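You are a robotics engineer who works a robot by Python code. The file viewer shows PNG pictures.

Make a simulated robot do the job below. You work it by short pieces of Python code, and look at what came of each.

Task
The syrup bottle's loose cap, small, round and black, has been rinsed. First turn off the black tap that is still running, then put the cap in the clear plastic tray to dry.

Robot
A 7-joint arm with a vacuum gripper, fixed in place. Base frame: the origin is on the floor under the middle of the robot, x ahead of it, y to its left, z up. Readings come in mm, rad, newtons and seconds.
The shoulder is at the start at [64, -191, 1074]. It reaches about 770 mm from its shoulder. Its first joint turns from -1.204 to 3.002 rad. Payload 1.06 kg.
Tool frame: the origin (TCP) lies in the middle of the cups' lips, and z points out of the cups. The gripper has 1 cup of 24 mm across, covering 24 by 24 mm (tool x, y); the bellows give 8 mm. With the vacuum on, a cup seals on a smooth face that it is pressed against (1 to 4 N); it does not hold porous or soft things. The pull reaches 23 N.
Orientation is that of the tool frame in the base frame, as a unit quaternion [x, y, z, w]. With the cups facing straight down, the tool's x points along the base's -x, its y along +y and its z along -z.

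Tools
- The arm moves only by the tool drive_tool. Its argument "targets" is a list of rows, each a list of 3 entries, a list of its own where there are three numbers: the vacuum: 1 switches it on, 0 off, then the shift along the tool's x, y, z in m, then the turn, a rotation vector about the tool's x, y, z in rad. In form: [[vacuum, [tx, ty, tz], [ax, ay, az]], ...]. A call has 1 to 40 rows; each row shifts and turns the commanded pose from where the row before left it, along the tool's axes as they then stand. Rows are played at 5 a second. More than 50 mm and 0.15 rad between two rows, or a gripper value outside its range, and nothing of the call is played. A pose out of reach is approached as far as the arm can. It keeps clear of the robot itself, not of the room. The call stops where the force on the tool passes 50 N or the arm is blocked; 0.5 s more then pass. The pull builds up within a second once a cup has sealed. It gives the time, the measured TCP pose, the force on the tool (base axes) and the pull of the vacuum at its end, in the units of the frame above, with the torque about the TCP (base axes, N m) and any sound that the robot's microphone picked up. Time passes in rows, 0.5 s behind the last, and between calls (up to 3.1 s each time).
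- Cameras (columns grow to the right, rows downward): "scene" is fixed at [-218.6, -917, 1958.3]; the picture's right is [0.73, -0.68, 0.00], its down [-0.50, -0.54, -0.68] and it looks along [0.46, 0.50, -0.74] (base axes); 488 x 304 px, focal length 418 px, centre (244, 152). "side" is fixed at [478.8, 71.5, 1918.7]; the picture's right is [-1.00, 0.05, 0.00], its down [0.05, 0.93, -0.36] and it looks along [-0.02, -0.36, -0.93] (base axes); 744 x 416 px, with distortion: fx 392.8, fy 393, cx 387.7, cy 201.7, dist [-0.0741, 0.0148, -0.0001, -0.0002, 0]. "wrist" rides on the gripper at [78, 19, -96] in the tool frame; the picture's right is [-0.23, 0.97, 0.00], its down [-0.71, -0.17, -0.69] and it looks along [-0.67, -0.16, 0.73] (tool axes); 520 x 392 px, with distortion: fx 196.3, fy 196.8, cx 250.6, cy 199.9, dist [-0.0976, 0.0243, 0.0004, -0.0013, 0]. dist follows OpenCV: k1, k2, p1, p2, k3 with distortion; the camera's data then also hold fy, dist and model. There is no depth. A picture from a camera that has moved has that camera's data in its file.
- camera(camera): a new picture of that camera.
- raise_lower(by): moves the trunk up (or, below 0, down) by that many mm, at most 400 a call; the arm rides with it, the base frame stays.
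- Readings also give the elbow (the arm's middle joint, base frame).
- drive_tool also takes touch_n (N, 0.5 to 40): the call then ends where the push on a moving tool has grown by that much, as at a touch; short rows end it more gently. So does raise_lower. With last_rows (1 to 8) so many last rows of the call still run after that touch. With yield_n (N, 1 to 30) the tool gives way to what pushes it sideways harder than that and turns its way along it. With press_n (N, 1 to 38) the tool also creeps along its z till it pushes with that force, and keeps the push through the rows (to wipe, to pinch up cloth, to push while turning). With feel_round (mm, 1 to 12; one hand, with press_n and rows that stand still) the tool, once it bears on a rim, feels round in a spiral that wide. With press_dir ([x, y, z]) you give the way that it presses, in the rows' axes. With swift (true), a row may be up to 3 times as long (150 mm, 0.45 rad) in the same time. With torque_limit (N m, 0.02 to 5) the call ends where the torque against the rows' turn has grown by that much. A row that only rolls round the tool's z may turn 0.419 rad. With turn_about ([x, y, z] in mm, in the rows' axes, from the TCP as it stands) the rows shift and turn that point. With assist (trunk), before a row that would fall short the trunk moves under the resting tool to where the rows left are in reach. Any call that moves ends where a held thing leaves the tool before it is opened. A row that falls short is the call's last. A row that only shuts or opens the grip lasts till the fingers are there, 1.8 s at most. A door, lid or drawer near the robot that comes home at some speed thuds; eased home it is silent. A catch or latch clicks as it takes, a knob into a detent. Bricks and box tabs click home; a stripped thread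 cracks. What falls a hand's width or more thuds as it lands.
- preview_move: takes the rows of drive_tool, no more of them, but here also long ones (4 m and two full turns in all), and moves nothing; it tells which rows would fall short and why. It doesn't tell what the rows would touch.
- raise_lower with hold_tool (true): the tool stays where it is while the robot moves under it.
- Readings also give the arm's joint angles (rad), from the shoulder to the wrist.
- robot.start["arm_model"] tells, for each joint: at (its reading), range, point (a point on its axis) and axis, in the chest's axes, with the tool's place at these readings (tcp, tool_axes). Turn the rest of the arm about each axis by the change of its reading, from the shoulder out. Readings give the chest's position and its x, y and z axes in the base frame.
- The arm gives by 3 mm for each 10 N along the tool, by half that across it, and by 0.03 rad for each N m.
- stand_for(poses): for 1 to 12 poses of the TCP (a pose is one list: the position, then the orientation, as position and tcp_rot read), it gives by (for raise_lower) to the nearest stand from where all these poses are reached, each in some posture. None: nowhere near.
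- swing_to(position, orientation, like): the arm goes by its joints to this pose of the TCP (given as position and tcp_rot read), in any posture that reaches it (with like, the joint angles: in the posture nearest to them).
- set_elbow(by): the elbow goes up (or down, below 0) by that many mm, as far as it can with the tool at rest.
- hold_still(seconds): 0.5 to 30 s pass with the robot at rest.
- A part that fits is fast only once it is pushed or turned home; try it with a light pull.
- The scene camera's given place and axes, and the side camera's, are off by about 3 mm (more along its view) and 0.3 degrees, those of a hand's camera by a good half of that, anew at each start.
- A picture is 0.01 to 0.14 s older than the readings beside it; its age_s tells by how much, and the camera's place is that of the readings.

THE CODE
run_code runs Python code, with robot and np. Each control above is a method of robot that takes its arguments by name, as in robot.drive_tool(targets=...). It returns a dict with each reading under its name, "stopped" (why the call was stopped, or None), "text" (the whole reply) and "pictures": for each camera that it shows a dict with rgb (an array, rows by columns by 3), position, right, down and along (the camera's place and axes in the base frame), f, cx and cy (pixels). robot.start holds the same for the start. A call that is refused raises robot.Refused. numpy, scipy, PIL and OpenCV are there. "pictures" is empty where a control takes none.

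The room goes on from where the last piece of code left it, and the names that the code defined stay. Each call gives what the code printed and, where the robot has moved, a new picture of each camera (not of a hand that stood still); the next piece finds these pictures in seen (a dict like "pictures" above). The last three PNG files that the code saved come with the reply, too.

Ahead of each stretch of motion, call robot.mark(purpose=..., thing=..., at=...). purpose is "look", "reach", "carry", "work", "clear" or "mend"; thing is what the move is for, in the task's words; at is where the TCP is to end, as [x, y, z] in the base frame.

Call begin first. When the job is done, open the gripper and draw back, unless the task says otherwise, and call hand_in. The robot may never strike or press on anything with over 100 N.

Request:
begin()

```text
The code runs in /workdir/runs/start0.
clock: 0.0
position: [189.6, -265.6, 1192.4]
tcp_rot: [0.002, 1.0, 0.001, 0.001]
force: [0.1, 0.7, 0.1]
moment: [0.05, -0.01, 0.01]
pull: 0.0
joint angles: [0.915, 2.115, 0.403, 1.997, -0.663, 2.011, -2.501]
elbow: [23.8, -442.4, 1239.1]
trunk travel left (down, up): [-369.0, 124.0]
chest position: [45.4, 0.2, 1082.9]
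chest axes: [[0.8816, -0.0002, -0.4721], [0.0002, 1.0, 0.0], [0.4721, -0.0001, 0.8816]]
at 0 s; pictures: scene, wrist, side
```

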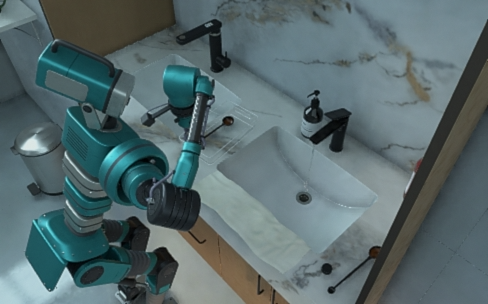

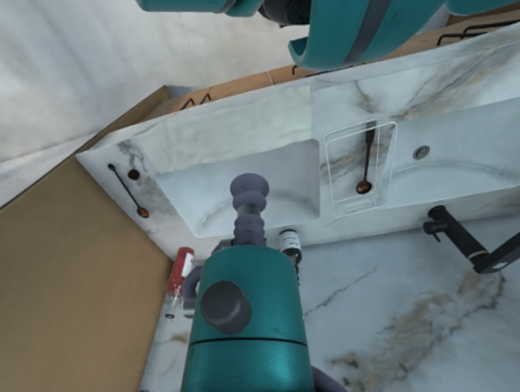

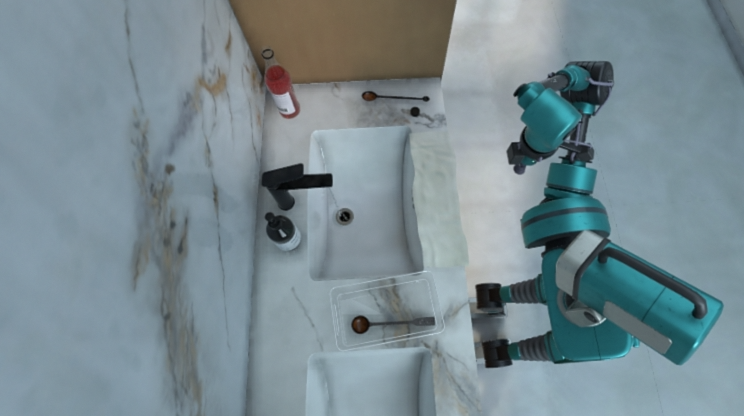

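```python
from PIL import Image
import cv2, json
S=robot.start
print({k:v for k,v in S.items() if k not in('pictures','text')})
P=S['pictures']
for k,p in P.items():
    print(k,{a:b for a,b in p.items() if a!='rgb'})
def crop(p,box,s,name):
    im=Image.fromarray(p['rgb']).crop(box)
    im=im.resize((im.width*s,im.height*s),Image.BICUBIC); im.save(name)
crop(P['side'],(230,30,490,360),4,'a.png')
crop(P['scene'],(180,60,440,304),5,'b.png')
crop(P['wrist'],(60,60,440,340),3,'c.png')
```

```text
{'stopped': None, 'clock': 0.0, 'position': [189.6, -265.6, 1192.4], 'tcp_rot': [0.002, 1.0, 0.001, 0.001], 'force': [0.1, 0.7, 0.1], 'moment': [0.05, -0.01, 0.01], 'pull': 0.0, 'joint angles': [0.915, 2.115, 0.403, 1.997, -0.663, 2.011, -2.501], 'elbow': [23.8, -442.4, 1239.1], 'trunk travel left (down, up)': [-369.0, 124.0], 'chest position': [45.4, 0.2, 1082.9], 'chest axes': [[0.8816, -0.0002, -0.4721], [0.0002, 1.0, 0.0], [0.4721, -0.0001, 0.8816]], 'arm_model': {'at': [0.9149, 2.11586, 0.40247, 1.99648, -0.66323, 2.00992, -2.50158], 'range': [[-1.15192, 2.96706], [-0.40143, 2.56563], [-2.56563, 2.56563], [0.03491, 2.51327], [-2.86234, 2.86234], [-2.00713, 2.00713], [-3.00197, 3.00197]], 'point': [[20.0, -124.4, 0.0], [20.0, -191.4, 0.0], [-17.2, -268.8, 28.6], [-95.4, -443.5, 122.2], [-63.6, -415.5, 205.6], [-11.6, -265.9, 325.2], [14.4, -265.9, 276.7]], 'axis': [[0.0, -1.0, 0.0], [-0.6098, 0.0, -0.7925], [-0.4109, -0.8551, 0.3162], [-0.8624, 0.477, 0.1693], [0.4389, 0.538, 0.7196], [-0.5243, 0.8038, -0.2812], [0.4739, 0.001, -0.8806]], 'slides': [False, False, False, False, False, False, False], 'tcp': [75.1, -265.7, 164.0], 'tool_axes': [[-0.8806, 0.0029, -0.4739], [0.002, 1.0, 0.0023], [0.4739, 0.001, -0.8806]]}}
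scene {'position': array([-218.6, -917. , 1958.3]), 'right': array([ 0.7339, -0.6792,  0.    ]), 'down': array([-0.5001, -0.5404, -0.6767]), 'along': array([ 0.4596,  0.4966, -0.7363]), 'f': 417.6, 'cx': 244.0, 'cy': 152.0, 'age_s': 0.084}
wrist {'position': array([ 110.6, -246.8, 1285.7]), 'right': array([2.389e-01, 9.710e-01, 9.000e-04]), 'down': array([ 0.7058, -0.1742,  0.6867]), 'along': array([ 0.6669, -0.1634, -0.727 ]), 'f': 196.3, 'cx': 250.6, 'cy': 199.9, 'fy': 196.8, 'dist': array([-0.0976,  0.0243,  0.0004, -0.0013,  0.    ]), 'model': 'radial', 'age_s': 0.097}
side {'position': array([ 478.8,   71.5, 1918.7]), 'right': array([-0.9986,  0.0529,  0.    ]), 'down': array([ 0.0493,  0.9313, -0.361 ]), 'along': array([-0.0191, -0.3605, -0.9326]), 'f': 392.8, 'cx': 387.7, 'cy': 201.7, 'fy': 393.0, 'dist': array([-0.0741,  0.0148, -0.0001, -0.0002,  0.    ]), 'model': 'radial', 'age_s': 0.079}
at 0 s; pictures: a.png, b.png, c.png
```

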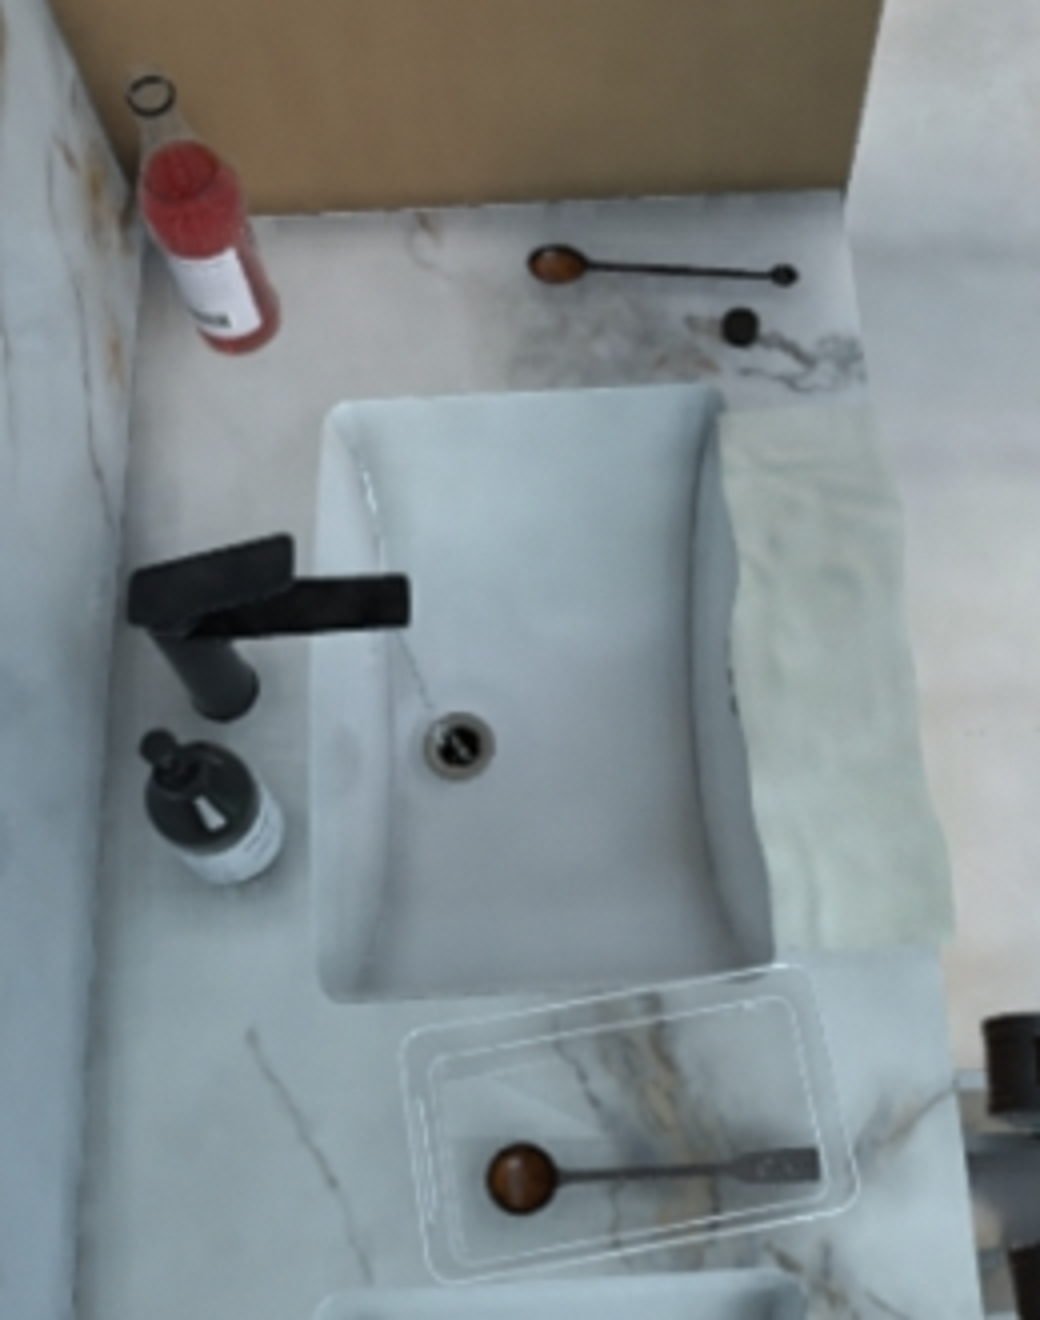

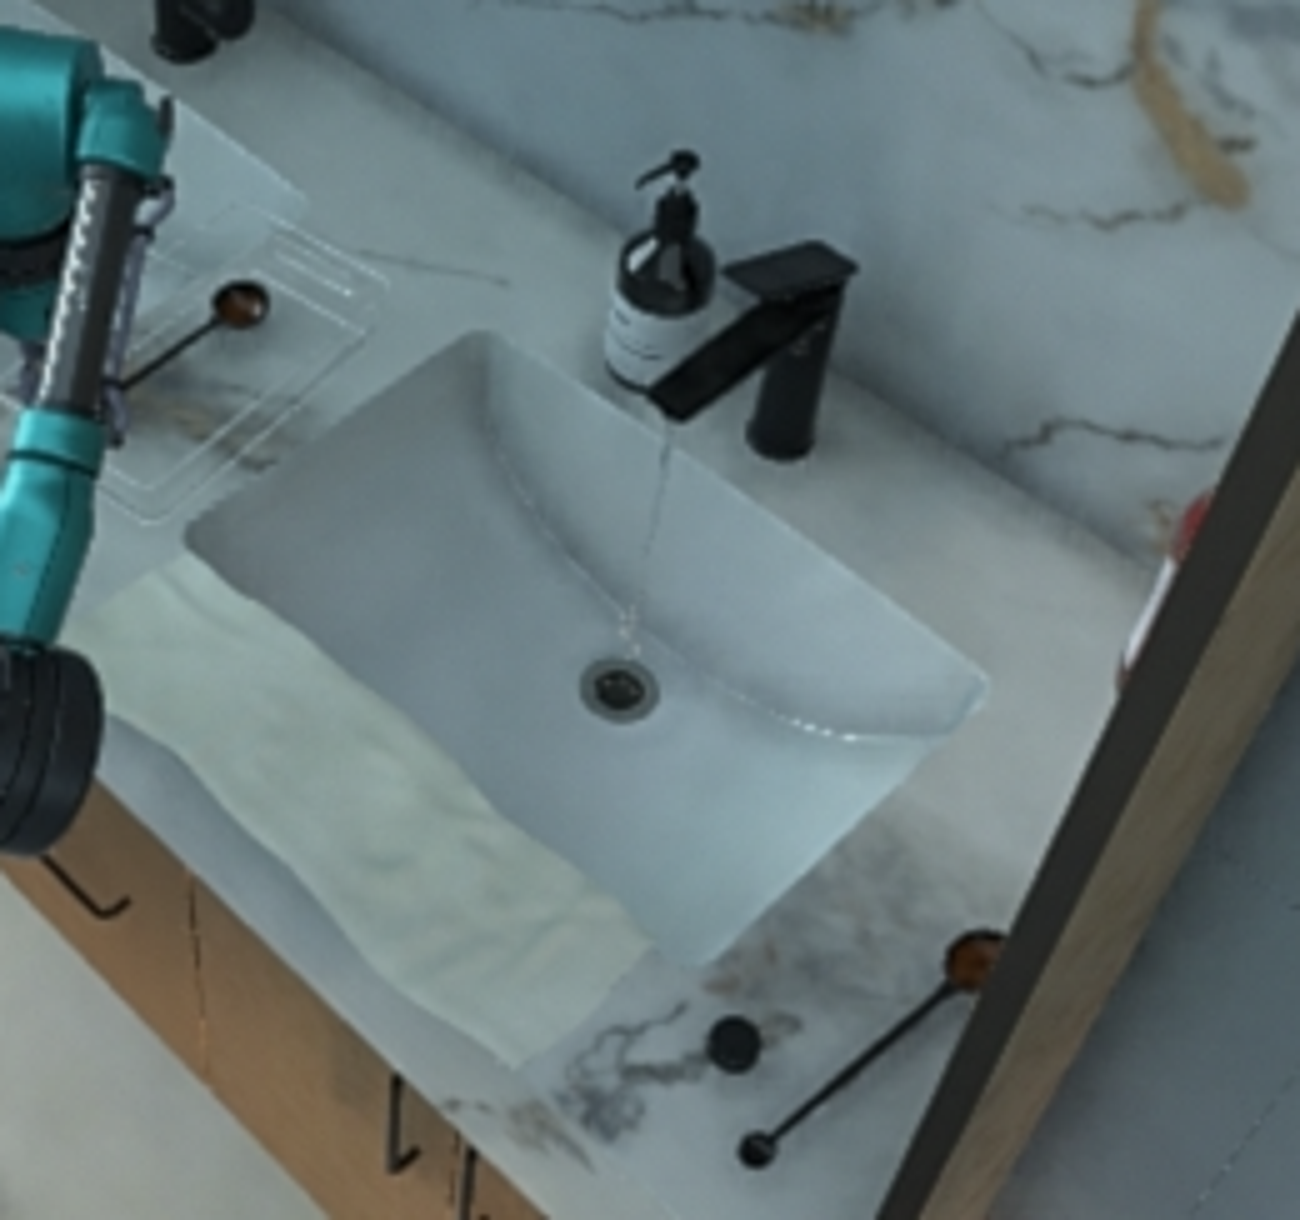

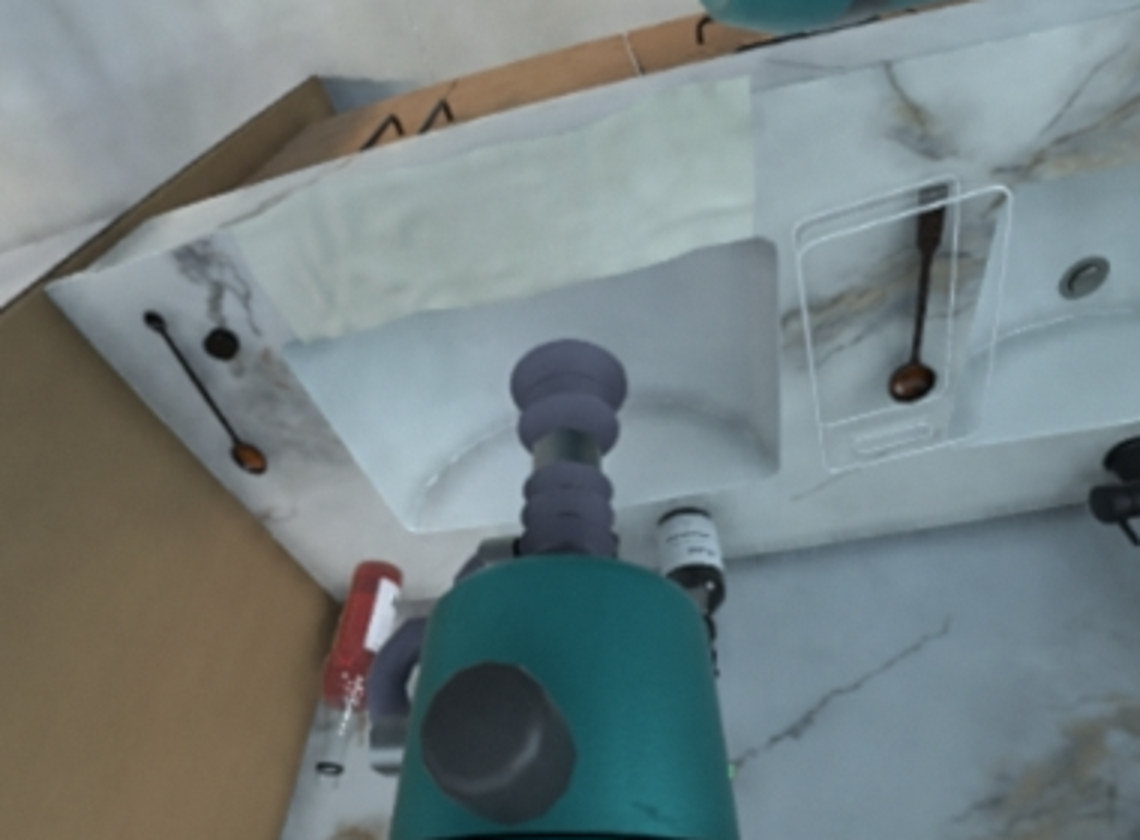

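```python
def avgpic(cam,n=8):
    L=[robot.camera(camera=cam)['pictures'][cam] for i in range(n)]
    p=dict(L[-1]); p['rgb']=np.mean([l['rgb'].astype(float) for l in L],0)
    return p
A={c:avgpic(c) for c in('side','scene','wrist')}
def crop(p,box,s,name,gamma=1.0,grid=10):
    from PIL import ImageDraw
    a=(np.clip(p['rgb']/255.,0,1)**gamma*255).astype(np.float32)
    a=a[box[1]:box[3],box[0]:box[2]]
    a=cv2.resize(a,None,fx=s,fy=s,interpolation=cv2.INTER_CUBIC)
    im=Image.fromarray(np.clip(a,0,255).astype(np.uint8))
    d=ImageDraw.Draw(im)
    if grid:
        for x in range(-(-box[0]//grid)*grid,box[2],grid):
            X=(x-box[0]+.5)*s; d.line([X,0,X,8],fill=(255,255,0)); d.text((X+2,8),str(x),fill=(255,255,0))
        for y in range(-(-box[1]//grid)*grid,box[3],grid):
            Y=(y-box[1]+.5)*s; d.line([0,Y,8,Y],fill=(255,255,0)); d.text((10,Y-4),str(y),fill=(255,255,0))
    im.save(name); return im
crop(A['side'],(252,150,352,230),12,'a.png',0.55)
crop(A['scene'],(295,85,365,165),14,'b.png',0.55)
crop(A['scene'],(165,5,245,85),12,'c.png',0.55)
```

```text
at 4 s; pictures: a.png, b.png, c.png
```

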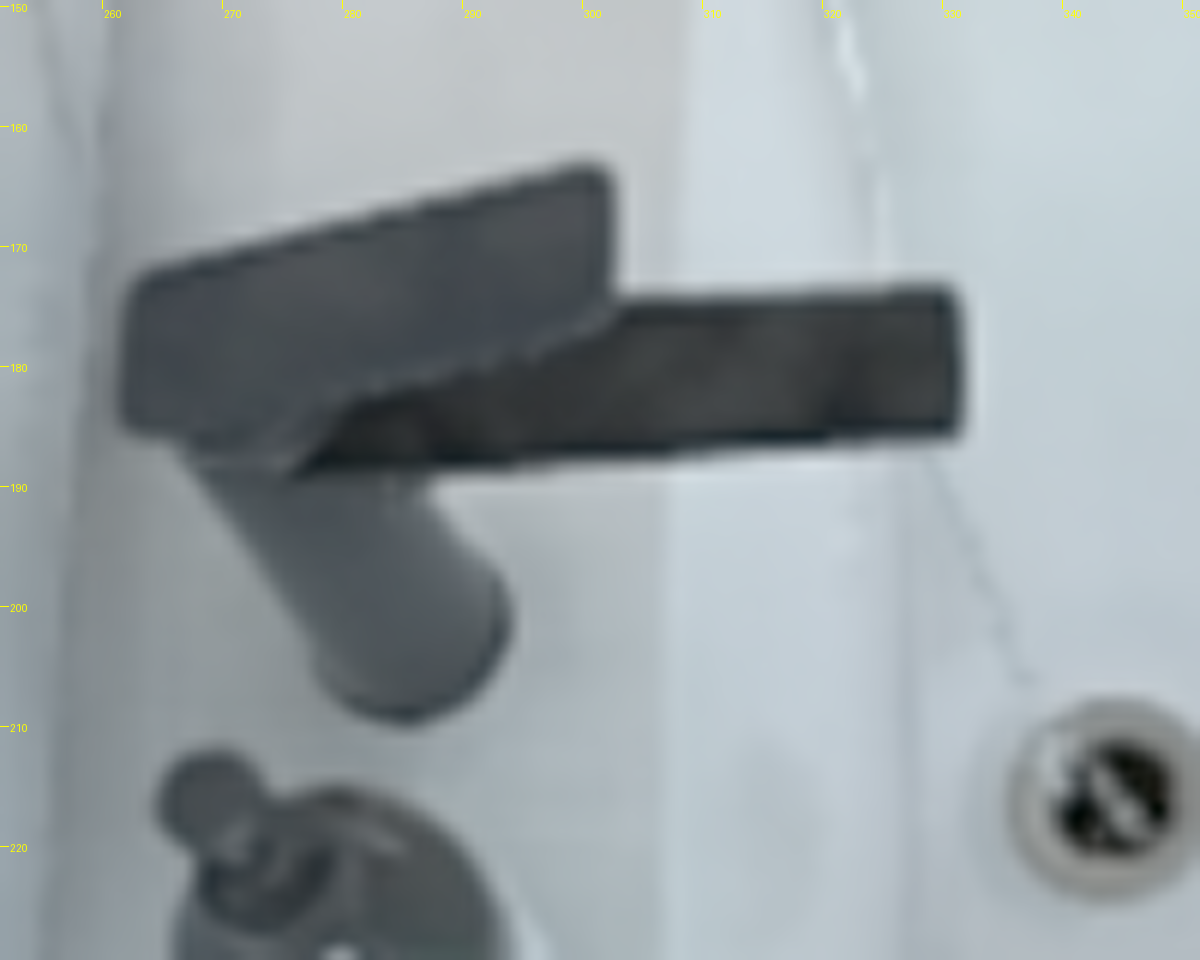

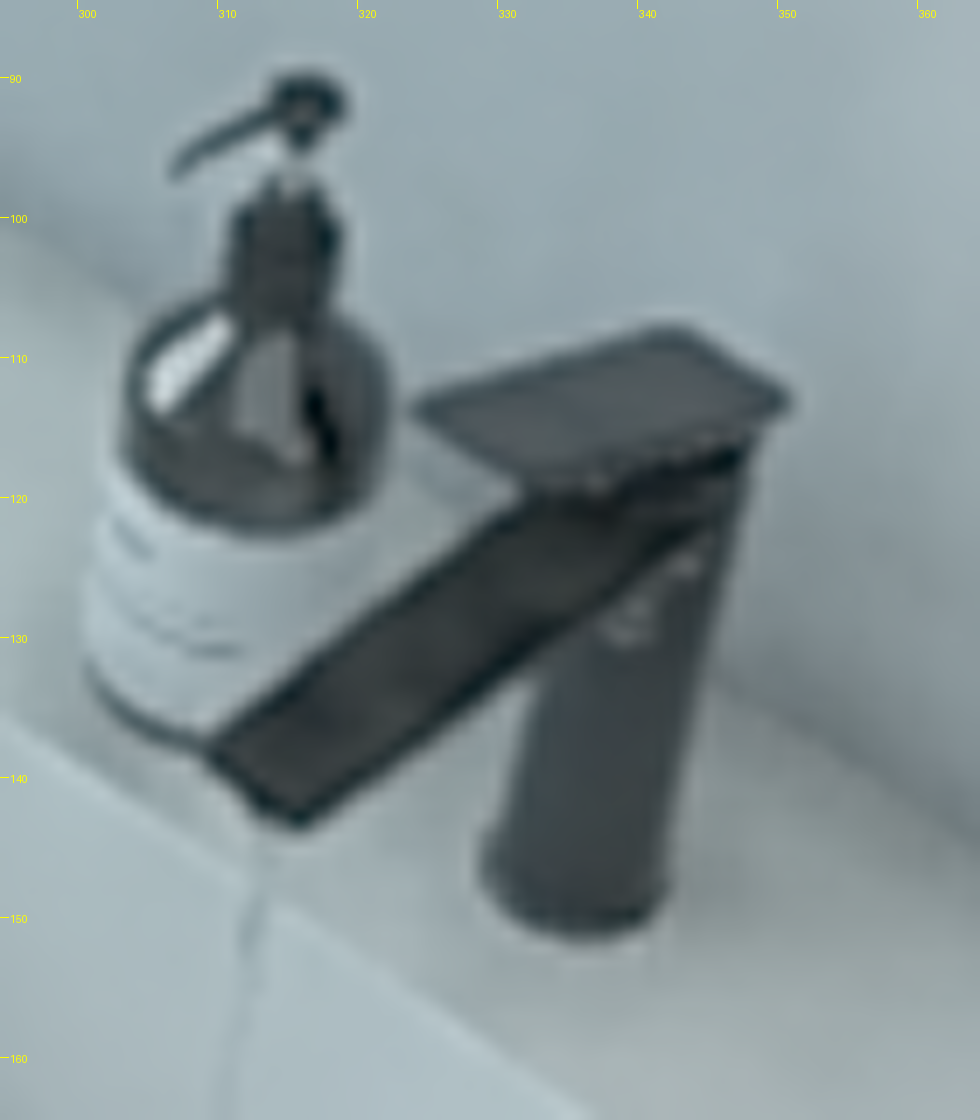

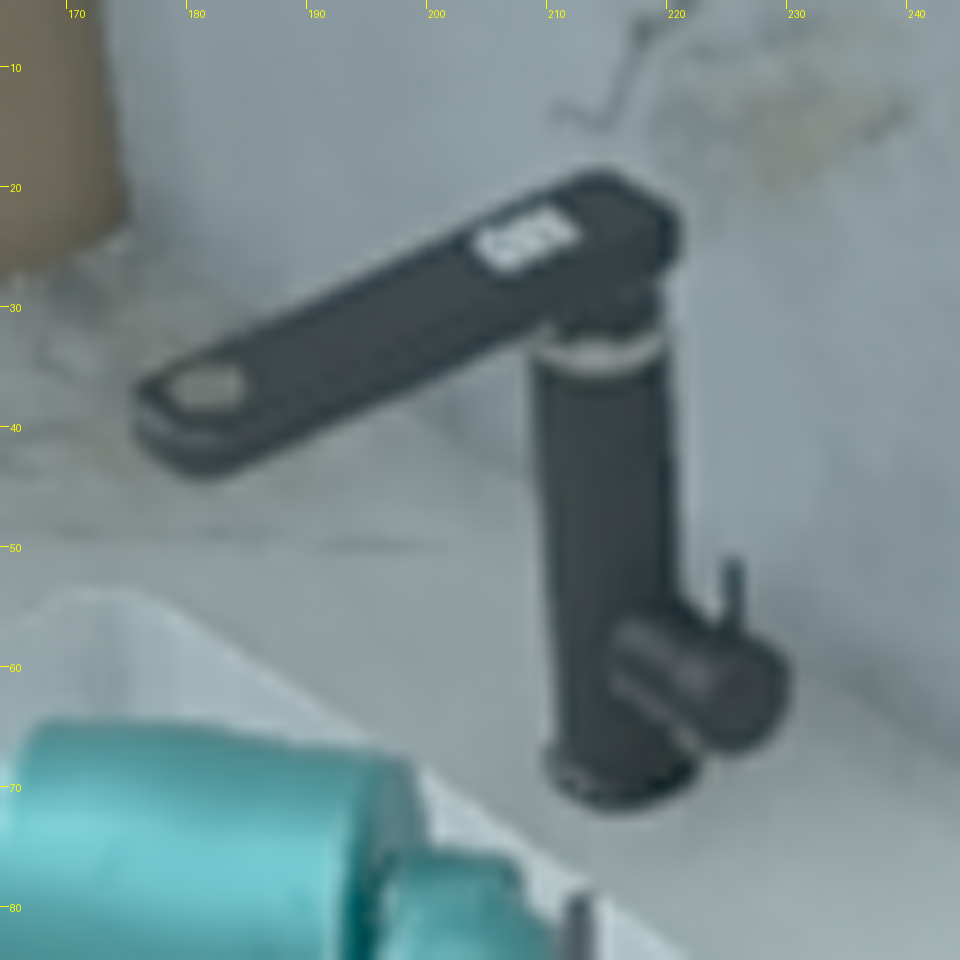

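```python
def ray(p,uv):
    K=np.array([[p['f'],0,p['cx']],[0,p.get('fy',p['f']),p['cy']],[0,0,1.]])
    d=np.array(p.get('dist',np.zeros(5)),float)
    x=cv2.undistortPointsIter(np.array([[uv]],float),K,d,None,None,(3,100,1e-9))[0,0]
    v=x[0]*np.array(p['right'])+x[1]*np.array(p['down'])+np.array(p['along'])
    return np.array(p['position'],float),v/np.linalg.norm(v)
def proj(p,X):
    K=np.array([[p['f'],0,p['cx']],[0,p.get('fy',p['f']),p['cy']],[0,0,1.]])
    d=np.array(p.get('dist',np.zeros(5)),float)
    X=np.atleast_2d(np.array(X,float))-p['position']
    C=X@np.array([p['right'],p['down'],p['along']]).T
    return cv2.projectPoints(C,np.zeros(3),np.zeros(3),K,d)[0][:,0].squeeze()
def tri(*obs):
    M=np.zeros((3,3));b=np.zeros(3);R=[]
    for p,uv in obs:
        o,v=ray(p,uv);Q=np.eye(3)-np.outer(v,v);M+=Q;b+=Q@o;R.append((o,Q))
    X=np.linalg.solve(M,b)
    return X.round(1),[round(float(np.linalg.norm(Q@(X-o))),1) for o,Q in R]
def onz(p,uv,z):
    o,v=ray(p,uv);return (o+v*(z-o[2])/v[2]).round(1)
si,sc,wr=A['side'],A['scene'],A['wrist']
for n,a,b in [('lever front +y',(302.7,175.5),(323.5,113.6)),('lever front -y',(302.2,162.6),(333,119.8)),
 ('lever back +y',(261.3,185.6),(342.5,107.3)),('lever back -y',(262,172.5),(351.3,112.8)),
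 ('spout +y',(331.7,185),(309,138)),('spout -y',(331.2,173.1),(316,143)),('base',(285.7,201.3),(335.6,146.5)),('drain',(344.5,216),(303.5,197.5))]:
    print(n,tri((si,a),(sc,b)))
crop(si,(350,70,460,140),10,'a.png',0.6)
crop(sc,(300,235,390,304),12,'b.png',0.6)
crop(wr,(70,135,170,235),10,'c.png',0.6)
```

```text
lever front +y (array([ 665.5, -348.1, 1037.6]), [2.3, 2.3])
lever front -y (array([ 668.6, -385.9, 1033.9]), [2.3, 2.3])
lever back +y (array([ 781. , -345.4,  994.7]), [2.9, 2.9])
lever back -y (array([ 781.8, -383.2,  993.7]), [3.1, 3.1])
spout +y (array([ 603.1, -349.9,  967.8]), [1.8, 1.8])
spout -y (array([ 602.7, -382.5,  969.9]), [3.6, 3.6])
base (array([ 759.3, -366.2,  827.2]), [2.5, 2.5])
drain (array([ 600.9, -370.5,  658.3]), [1.6, 1.6])
at 4 s; pictures: a.png, b.png, c.png
```

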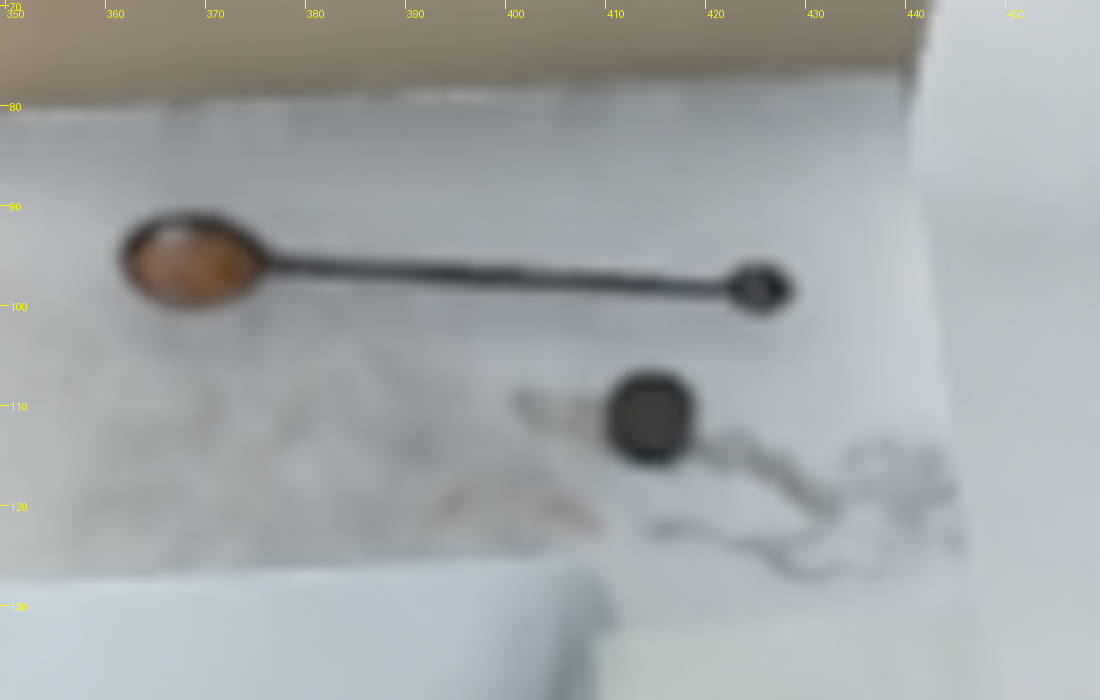

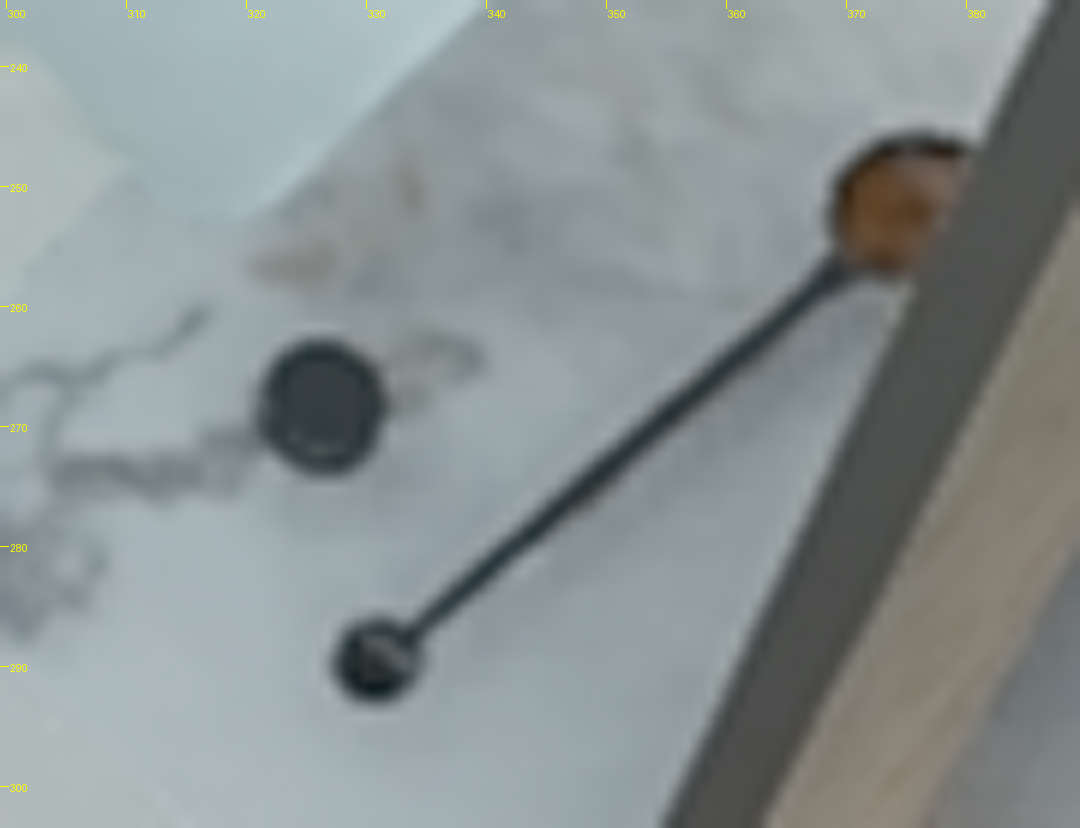

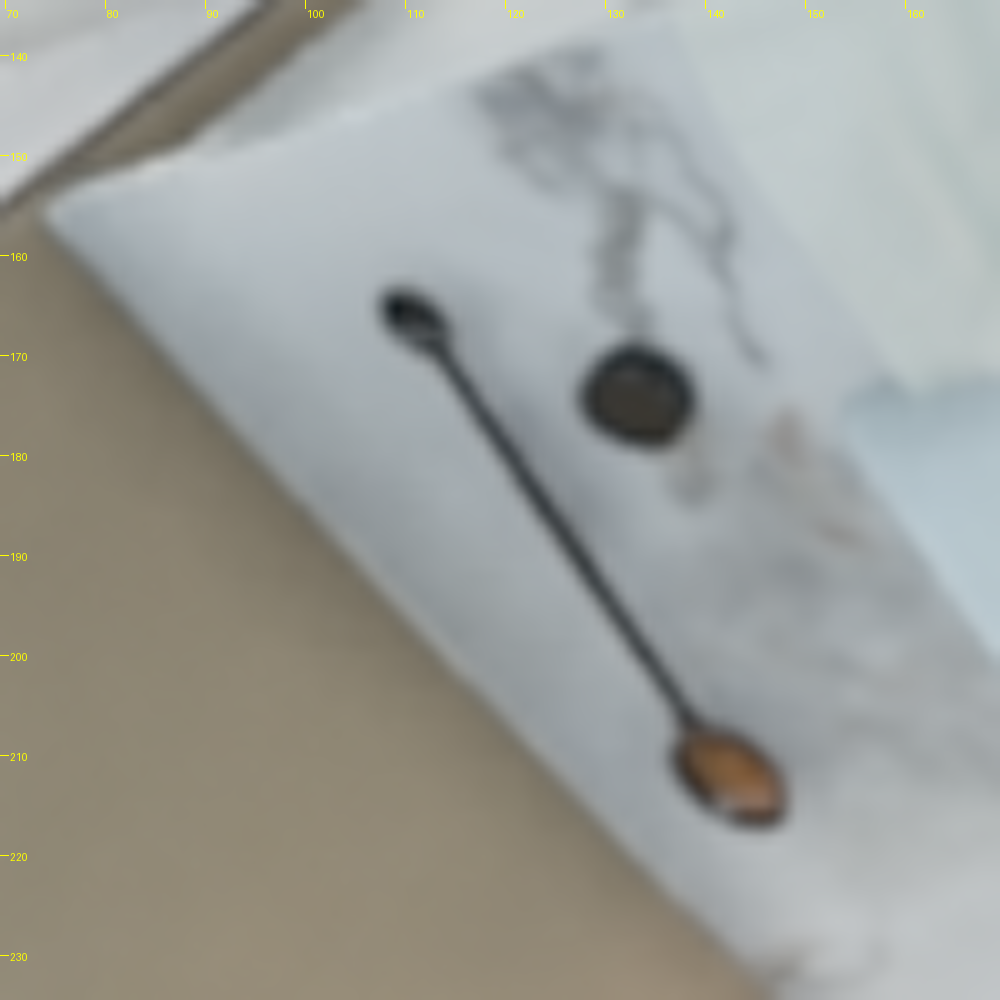

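```python
for n,a,b,c in [('cap',(414.6,111.2),(326.3,268.4),(133.2,174.1)),('spoon end',(425.5,98.3),(330.8,289.5),(110.8,166.4)),('vein end',(414.3,122.2),(316.3,260.7),(145.7,170.8))]:
    print(n,tri((si,a),(sc,b),(wr,c)),tri((si,a),(sc,b)),tri((si,a),(wr,c)),tri((sc,b),(wr,c)))
print('corner',tri((si,(440,76.6)),(wr,(73.6,155.5))))
print('spoonbowl',tri((si,(368.7,95.5)),(wr,(142.3,212.3))))
crop(si,(320,255,460,365),8,'a.png',1)
crop(sc,(170,90,270,175),11,'b.png',0.8)
crop(wr,(310,110,410,230),9,'c.png',1)
```

```text
cap (array([ 349.1, -659.9,  829.1]), [3.5, 1.9, 2.6]) (array([ 350. , -659.6,  831.2]), [2.3, 2.3]) (array([ 350.8, -667.7,  820.2]), [0.9, 0.9]) (array([ 347.2, -658.3,  829.8]), [1.2, 1.2])
spoon end (array([ 308.6, -709.7,  828.2]), [3.5, 1.8, 2.8]) (array([ 309.7, -709.4,  830.4]), [2.2, 2.2]) (array([ 309.8, -718.9,  818.2]), [0.7, 0.7]) (array([ 306.9, -708. ,  828.7]), [1.4, 1.4])
vein end (array([ 351.9, -622.2,  821.2]), [4.3, 2.8, 2.0]) (array([ 352.5, -622.1,  823.1]), [3.4, 3.4]) (array([ 354.4, -629.7,  812.5]), [1.4, 1.4]) (array([ 349.6, -620.2,  822.1]), [0.2, 0.2])
corner (array([ 250.2, -812.1,  810.9]), [1.3, 1.3])
spoonbowl (array([ 499.9, -735.8,  825.1]), [0.1, 0.1])
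at 4 s; pictures: a.png, b.png, c.png
```

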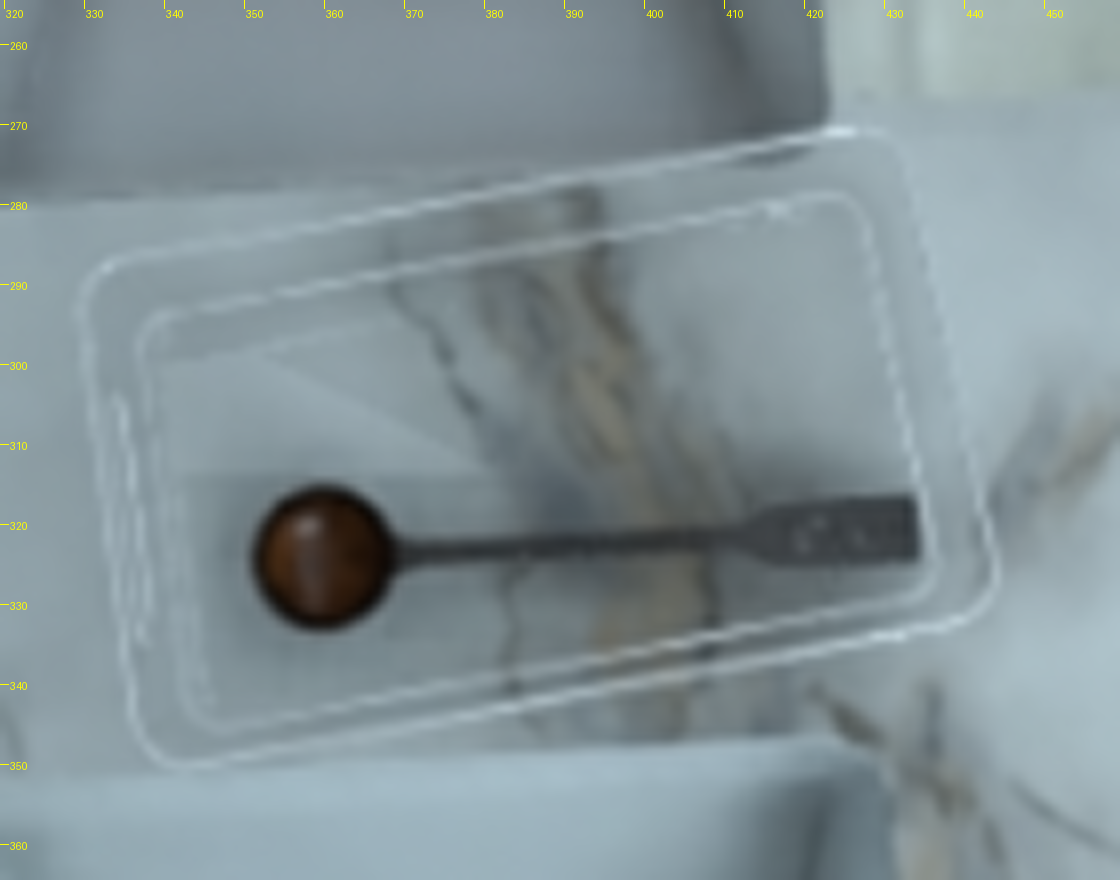

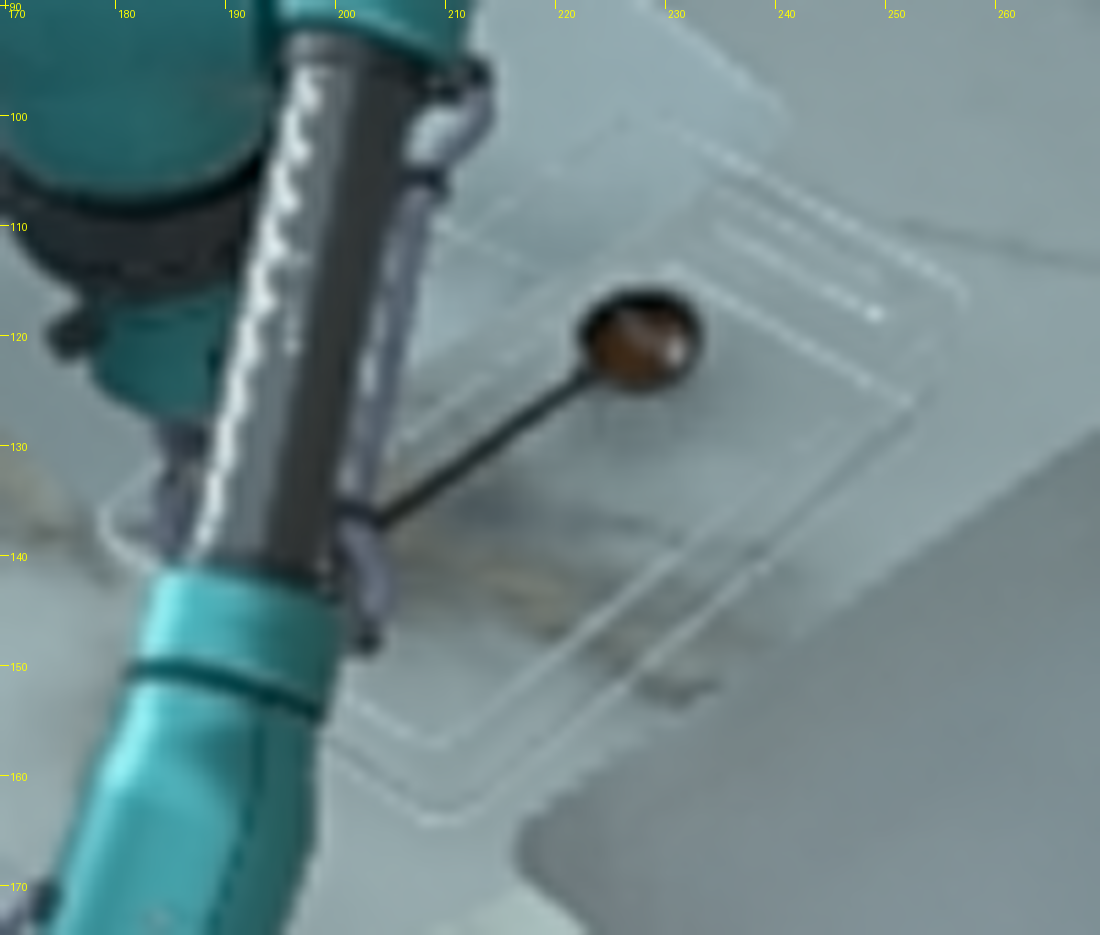

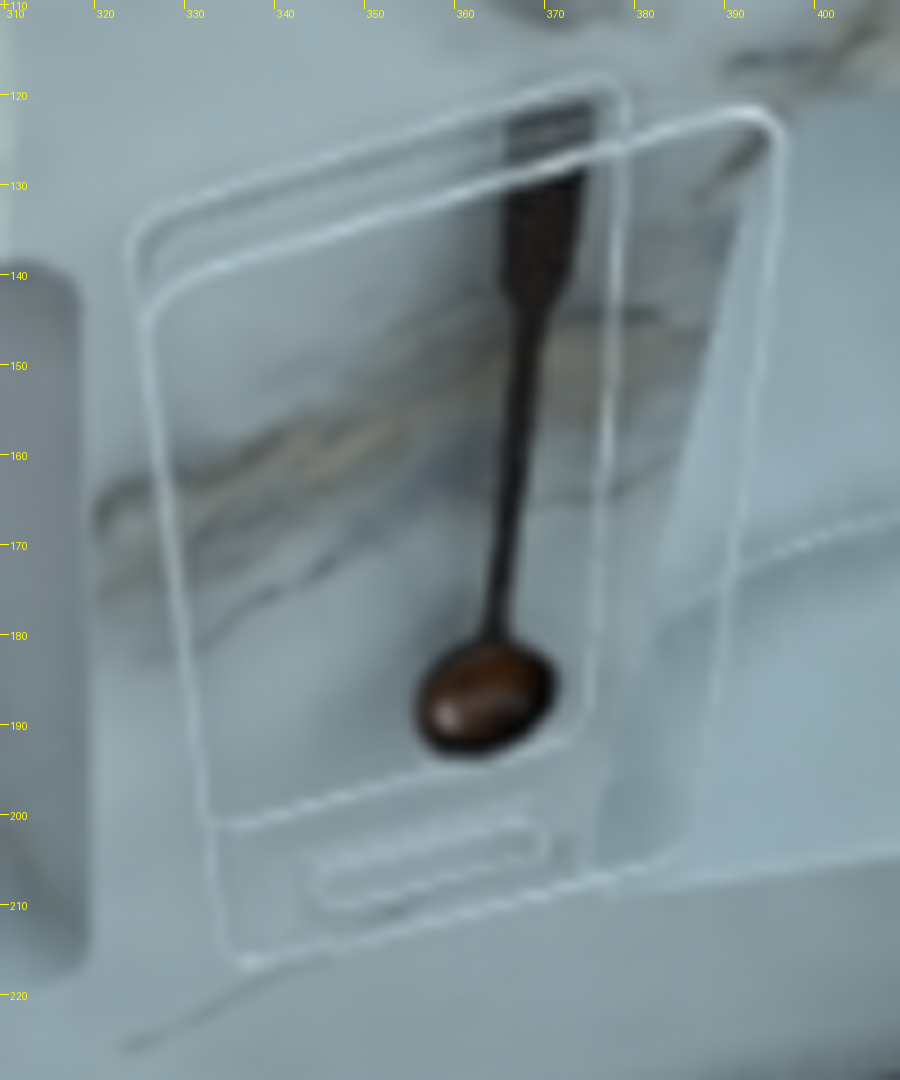

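```python
print('rim near -y',tri((si,(431,272)),(wr,(327,142))))
print('rim near +y',tri((si,(442.5,330)),(wr,(395.5,123)),(sc,(179,137.5))))
print('rim far -y',tri((si,(331.5,289)),(wr,(335.3,216)),(sc,(257.3,116.5))))
print('rim far +y',tri((si,(338.5,349)),(wr,(385.5,203.5)),(sc,(228,100))))
print('bot near -y',tri((si,(426.5,280)),(wr,(325,134.5)),(sc,(209.5,164.3))))
print('bot near +y',tri((si,(435.3,328)),(wr,(378,118.8))))
print('bot far -y',tri((si,(338,295)),(wr,(333,201)),(sc,(252.5,126.5))))
print('bot far +y',tri((si,(344.5,344.8)),(wr,(374,191))))
print('spoon',tri((si,(360,324)),(wr,(363.5,187.2)),(sc,(227.7,120.3))))
print('handle',tri((si,(434.3,320.3)),(wr,(370.5,122))))
print('vein',tri((si,(292.5,287.5)),(wr,(323.5,226)),(sc,(281,116))))
for n,uv in [('wall corner',(264,85)),('backwall',(255,210)),('backwall2',(248,380)),('front edge',(470,300)),('side wall',(350,80.5)),('side wall2',(440,76.6))]:
    print(n,onz(si,uv,820))
print('soap top',tri((si,(269,216)),(sc,(316.3,91.5))))
print('syrup top',tri((si,(267.3,53.5)),(wr,(169.5,316))))
from scipy.spatial.transform import Rotation as Rot
print(S['text'])
crop(si,(490,45,640,260),5,'a.png',0.7)
crop(sc,(130,50,240,240),6,'b.png',0.7)
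crop(wr,(0,0,520,392),2,'c.png',0.8,grid=50)
```

```text
rim near -y (array([ 352.5, -124.8,  874.5]), [0.1, 0.1])
rim near +y (array([335.4,  26.5, 875.6]), [1.3, 1.8, 2.8])
rim far -y (array([616.4, -92.6, 879.8]), [1.3, 2.6, 2.8])
rim far +y (array([600.1,  59.1, 877.4]), [1.9, 1.0, 1.5])
bot near -y (array([ 359.8, -113. ,  823.2]), [1.0, 1.9, 2.4])
bot near +y (array([347.8,  17. , 820.1]), [0.0, 0.0])
bot far -y (array([604.2, -83.1, 827.2]), [2.9, 4.3, 5.0])
bot far +y (array([592.2,  46.9, 822.8]), [0.4, 0.4])
spoon (array([546. ,  -1.8, 844.4]), [2.1, 1.2, 3.0])
handle (array([349.5,  -3.2, 825.2]), [0.4, 0.4])
vein (array([ 732.5, -111.8,  823.7]), [1.6, 3.8, 3.1])
wall corner [ 858.6 -805.5  820. ]
backwall [ 855.2 -347.6  820. ]
backwall2 [845.9 124.6 820. ]
front edge [245.2 -51.4 820. ]
side wall [ 562.  -805.7  820. ]
side wall2 [ 251.3 -806.3  820. ]
soap top (array([ 746.8, -249.9, 1026.4]), [2.6, 2.6])
syrup top (array([ 764.9, -698. , 1087.3]), [0.6, 0.6])
clock: 0.0
position: [189.6, -265.6, 1192.4]
tcp_rot: [0.002, 1.0, 0.001, 0.001]
force: [0.1, 0.7, 0.1]
moment: [0.05, -0.01, 0.01]
pull: 0.0
joint angles: [0.915, 2.115, 0.403, 1.997, -0.663, 2.011, -2.501]
elbow: [23.8, -442.4, 1239.1]
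trunk travel left (down, up): [-369.0, 124.0]
chest position: [45.4, 0.2, 1082.9]
chest axes: [[0.8816, -0.0002, -0.4721], [0.0002, 1.0, 0.0], [0.4721, -0.0001, 0.8816]]
at 4 s; pictures: a.png, b.png, c.png
```

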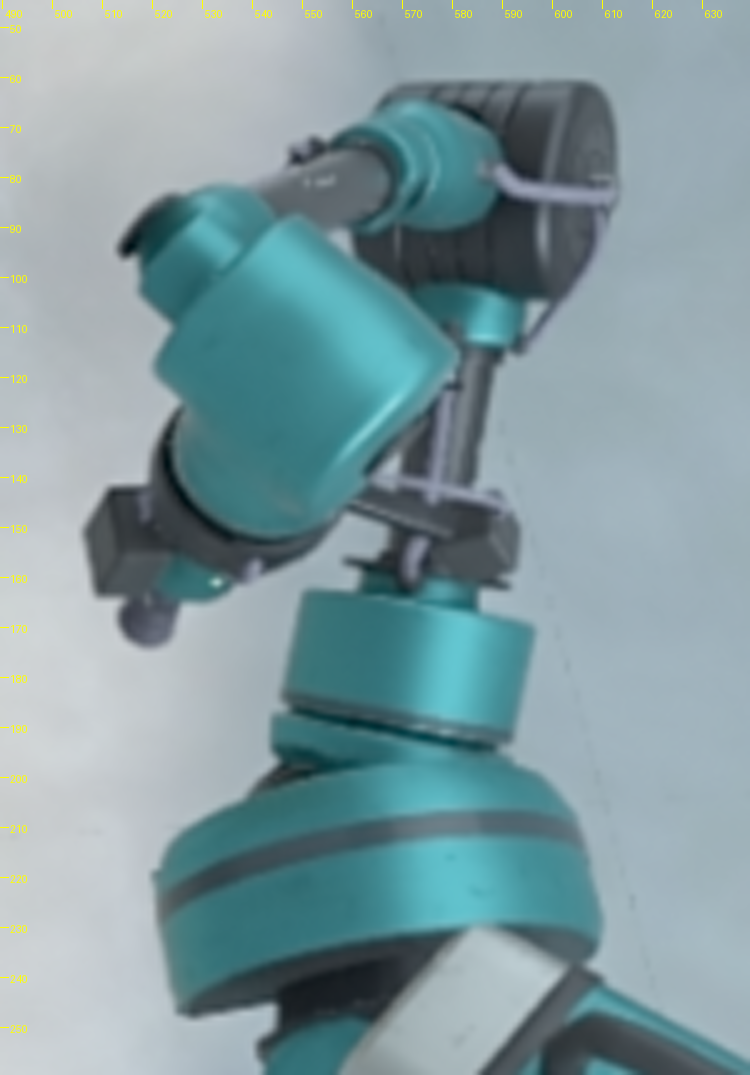

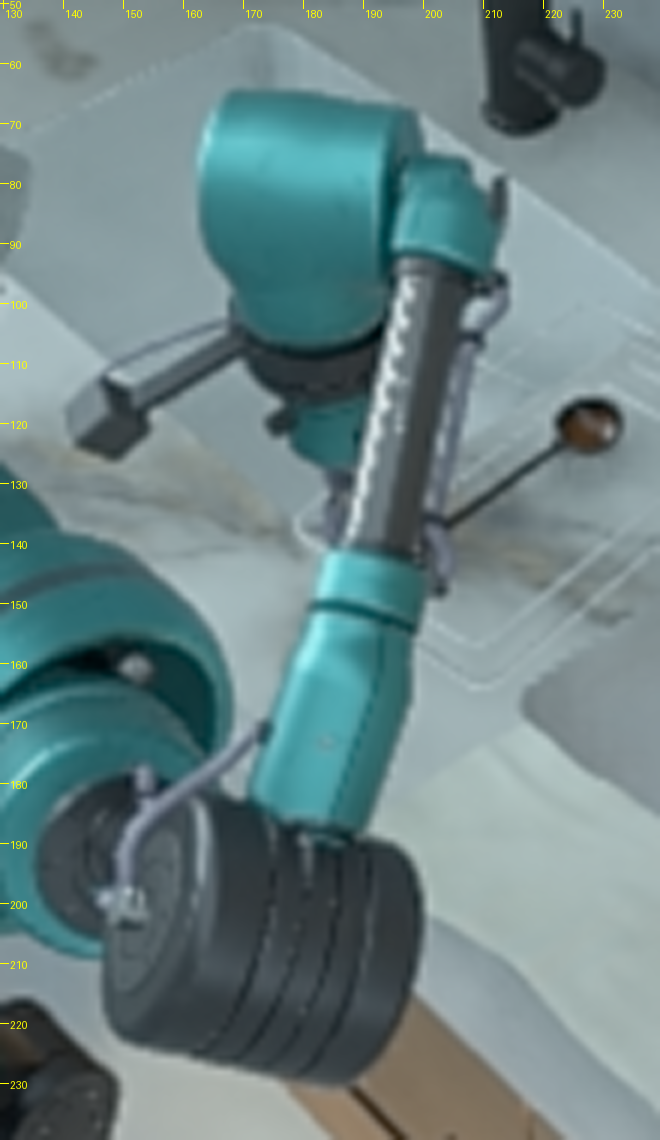

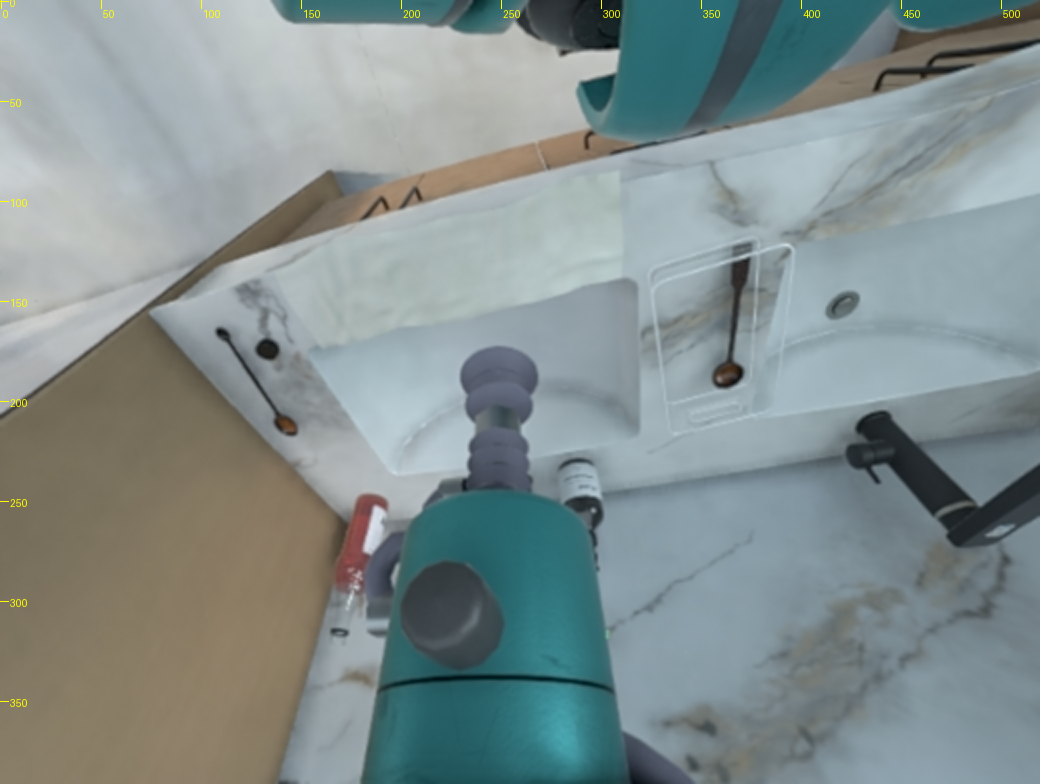

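```python
R0=Rot.from_quat([0,1,0,0])
def ori(lean=0,yaw=0,side=0):
    # lean>0: tool z leans toward +x (after yaw); side>0: toward +y
    return Rot.from_euler('z',yaw,degrees=True)*Rot.from_euler('x',side,degrees=True)*Rot.from_euler('y',-lean,degrees=True)*R0
print(ori(20).apply([0,0,1]),ori(0,0,10).apply([0,0,1]))
def pose(p,R): return [float(v) for v in p]+[float(v) for v in R.as_quat()]
for lean in(-10,0,10,15,20,25,30):
    try:
        r=robot.stand_for(poses=[pose([684,-366,1060],ori(lean,-15)),pose([678,-366,995],ori(lean,-15))])
        print(lean,r['text'])
    except Exception as e: print(lean,e)
print(robot.stand_for(poses=[pose([349,-660,835],ori()),pose([349,-660,930],ori()),pose([450,-60,835],ori()),pose([450,-60,930],ori())]))
```

```text
[ 0.34202014  0.         -0.93969262] [ 0.          0.17364818 -0.98480775]
-10 by: None
0 by: None
10 by: None
15 by: None
20 by: None
25 by: None
30 by: None
{'stopped': None, 'text': 'by: 0.0', 'by': 0.0, 'pictures': {}}
at 7 s; pictures: scene, wrist, side
```

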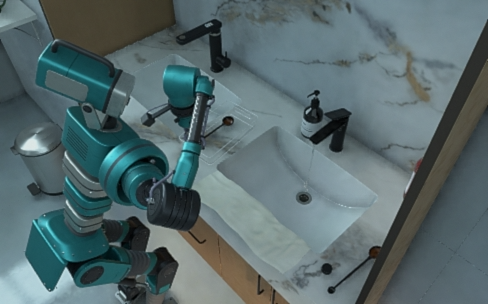

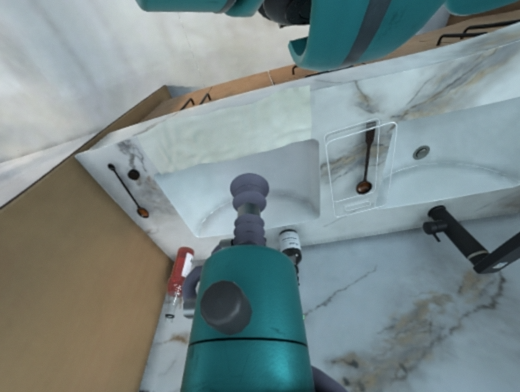

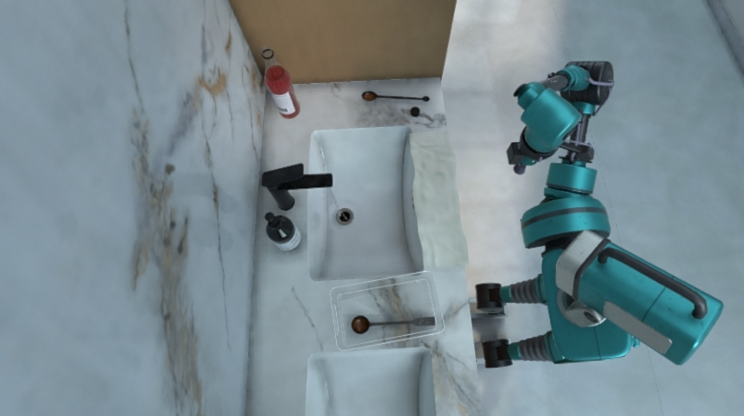

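```python
for lean in(20,25,30,35,40,45,50,55,60):
    out=[]
    for p in ([676,-366,1060],[676,-366,1040],[676,-366,1000]):
        out.append(robot.stand_for(poses=[pose(p,ori(lean,-15))])['by'])
    print(lean,out)
def rows_between(p0,Ra,p1,Rb,vac=0):
    t=Ra.inv().apply((np.array(p1,float)-p0)/1000.);a=(Ra.inv()*Rb).as_rotvec()
    return [vac,[float(v) for v in t],[float(v) for v in a]]
p0=np.array(S['position']);Ra=Rot.from_quat(S['tcp_rot'])
for lean in (0,30,35,40,45):
    r=robot.preview_move(targets=[rows_between(p0,Ra,[676,-366,1065],ori(lean,-15)),rows_between(np.array([676,-366,1065]),ori(lean,-15),[676,-366,1000],ori(lean,-15))])
    print(lean,r['text'])
```

```text
20 [None, None, None]
25 [None, None, None]
30 [0.0, 0.0, 0.0]
35 [0.0, 0.0, 0.0]
40 [0.0, 0.0, 0.0]
45 [0.0, 0.0, 0.0]
50 [0.0, 0.0, 0.0]
55 [0.0, 0.0, 0.0]
60 [0.0, 0.0, 0.0]
0 would fall short: row 1, 2 (row 1: joint 7 at its end (1 is at the shoulder); short by 126.0 mm and 0.07 rad; no clear posture reaches the last pose from here; it does with the tool turned by [-0.14, -0.506, 0.0] rad about the base axes; with assist the robot looks for a place from which the rows are in reach)
30 every row is in reach
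35 every row is in reach
40 every row is in reach
45 every row is in reach
at 11 s; pictures: scene, wrist, side
```

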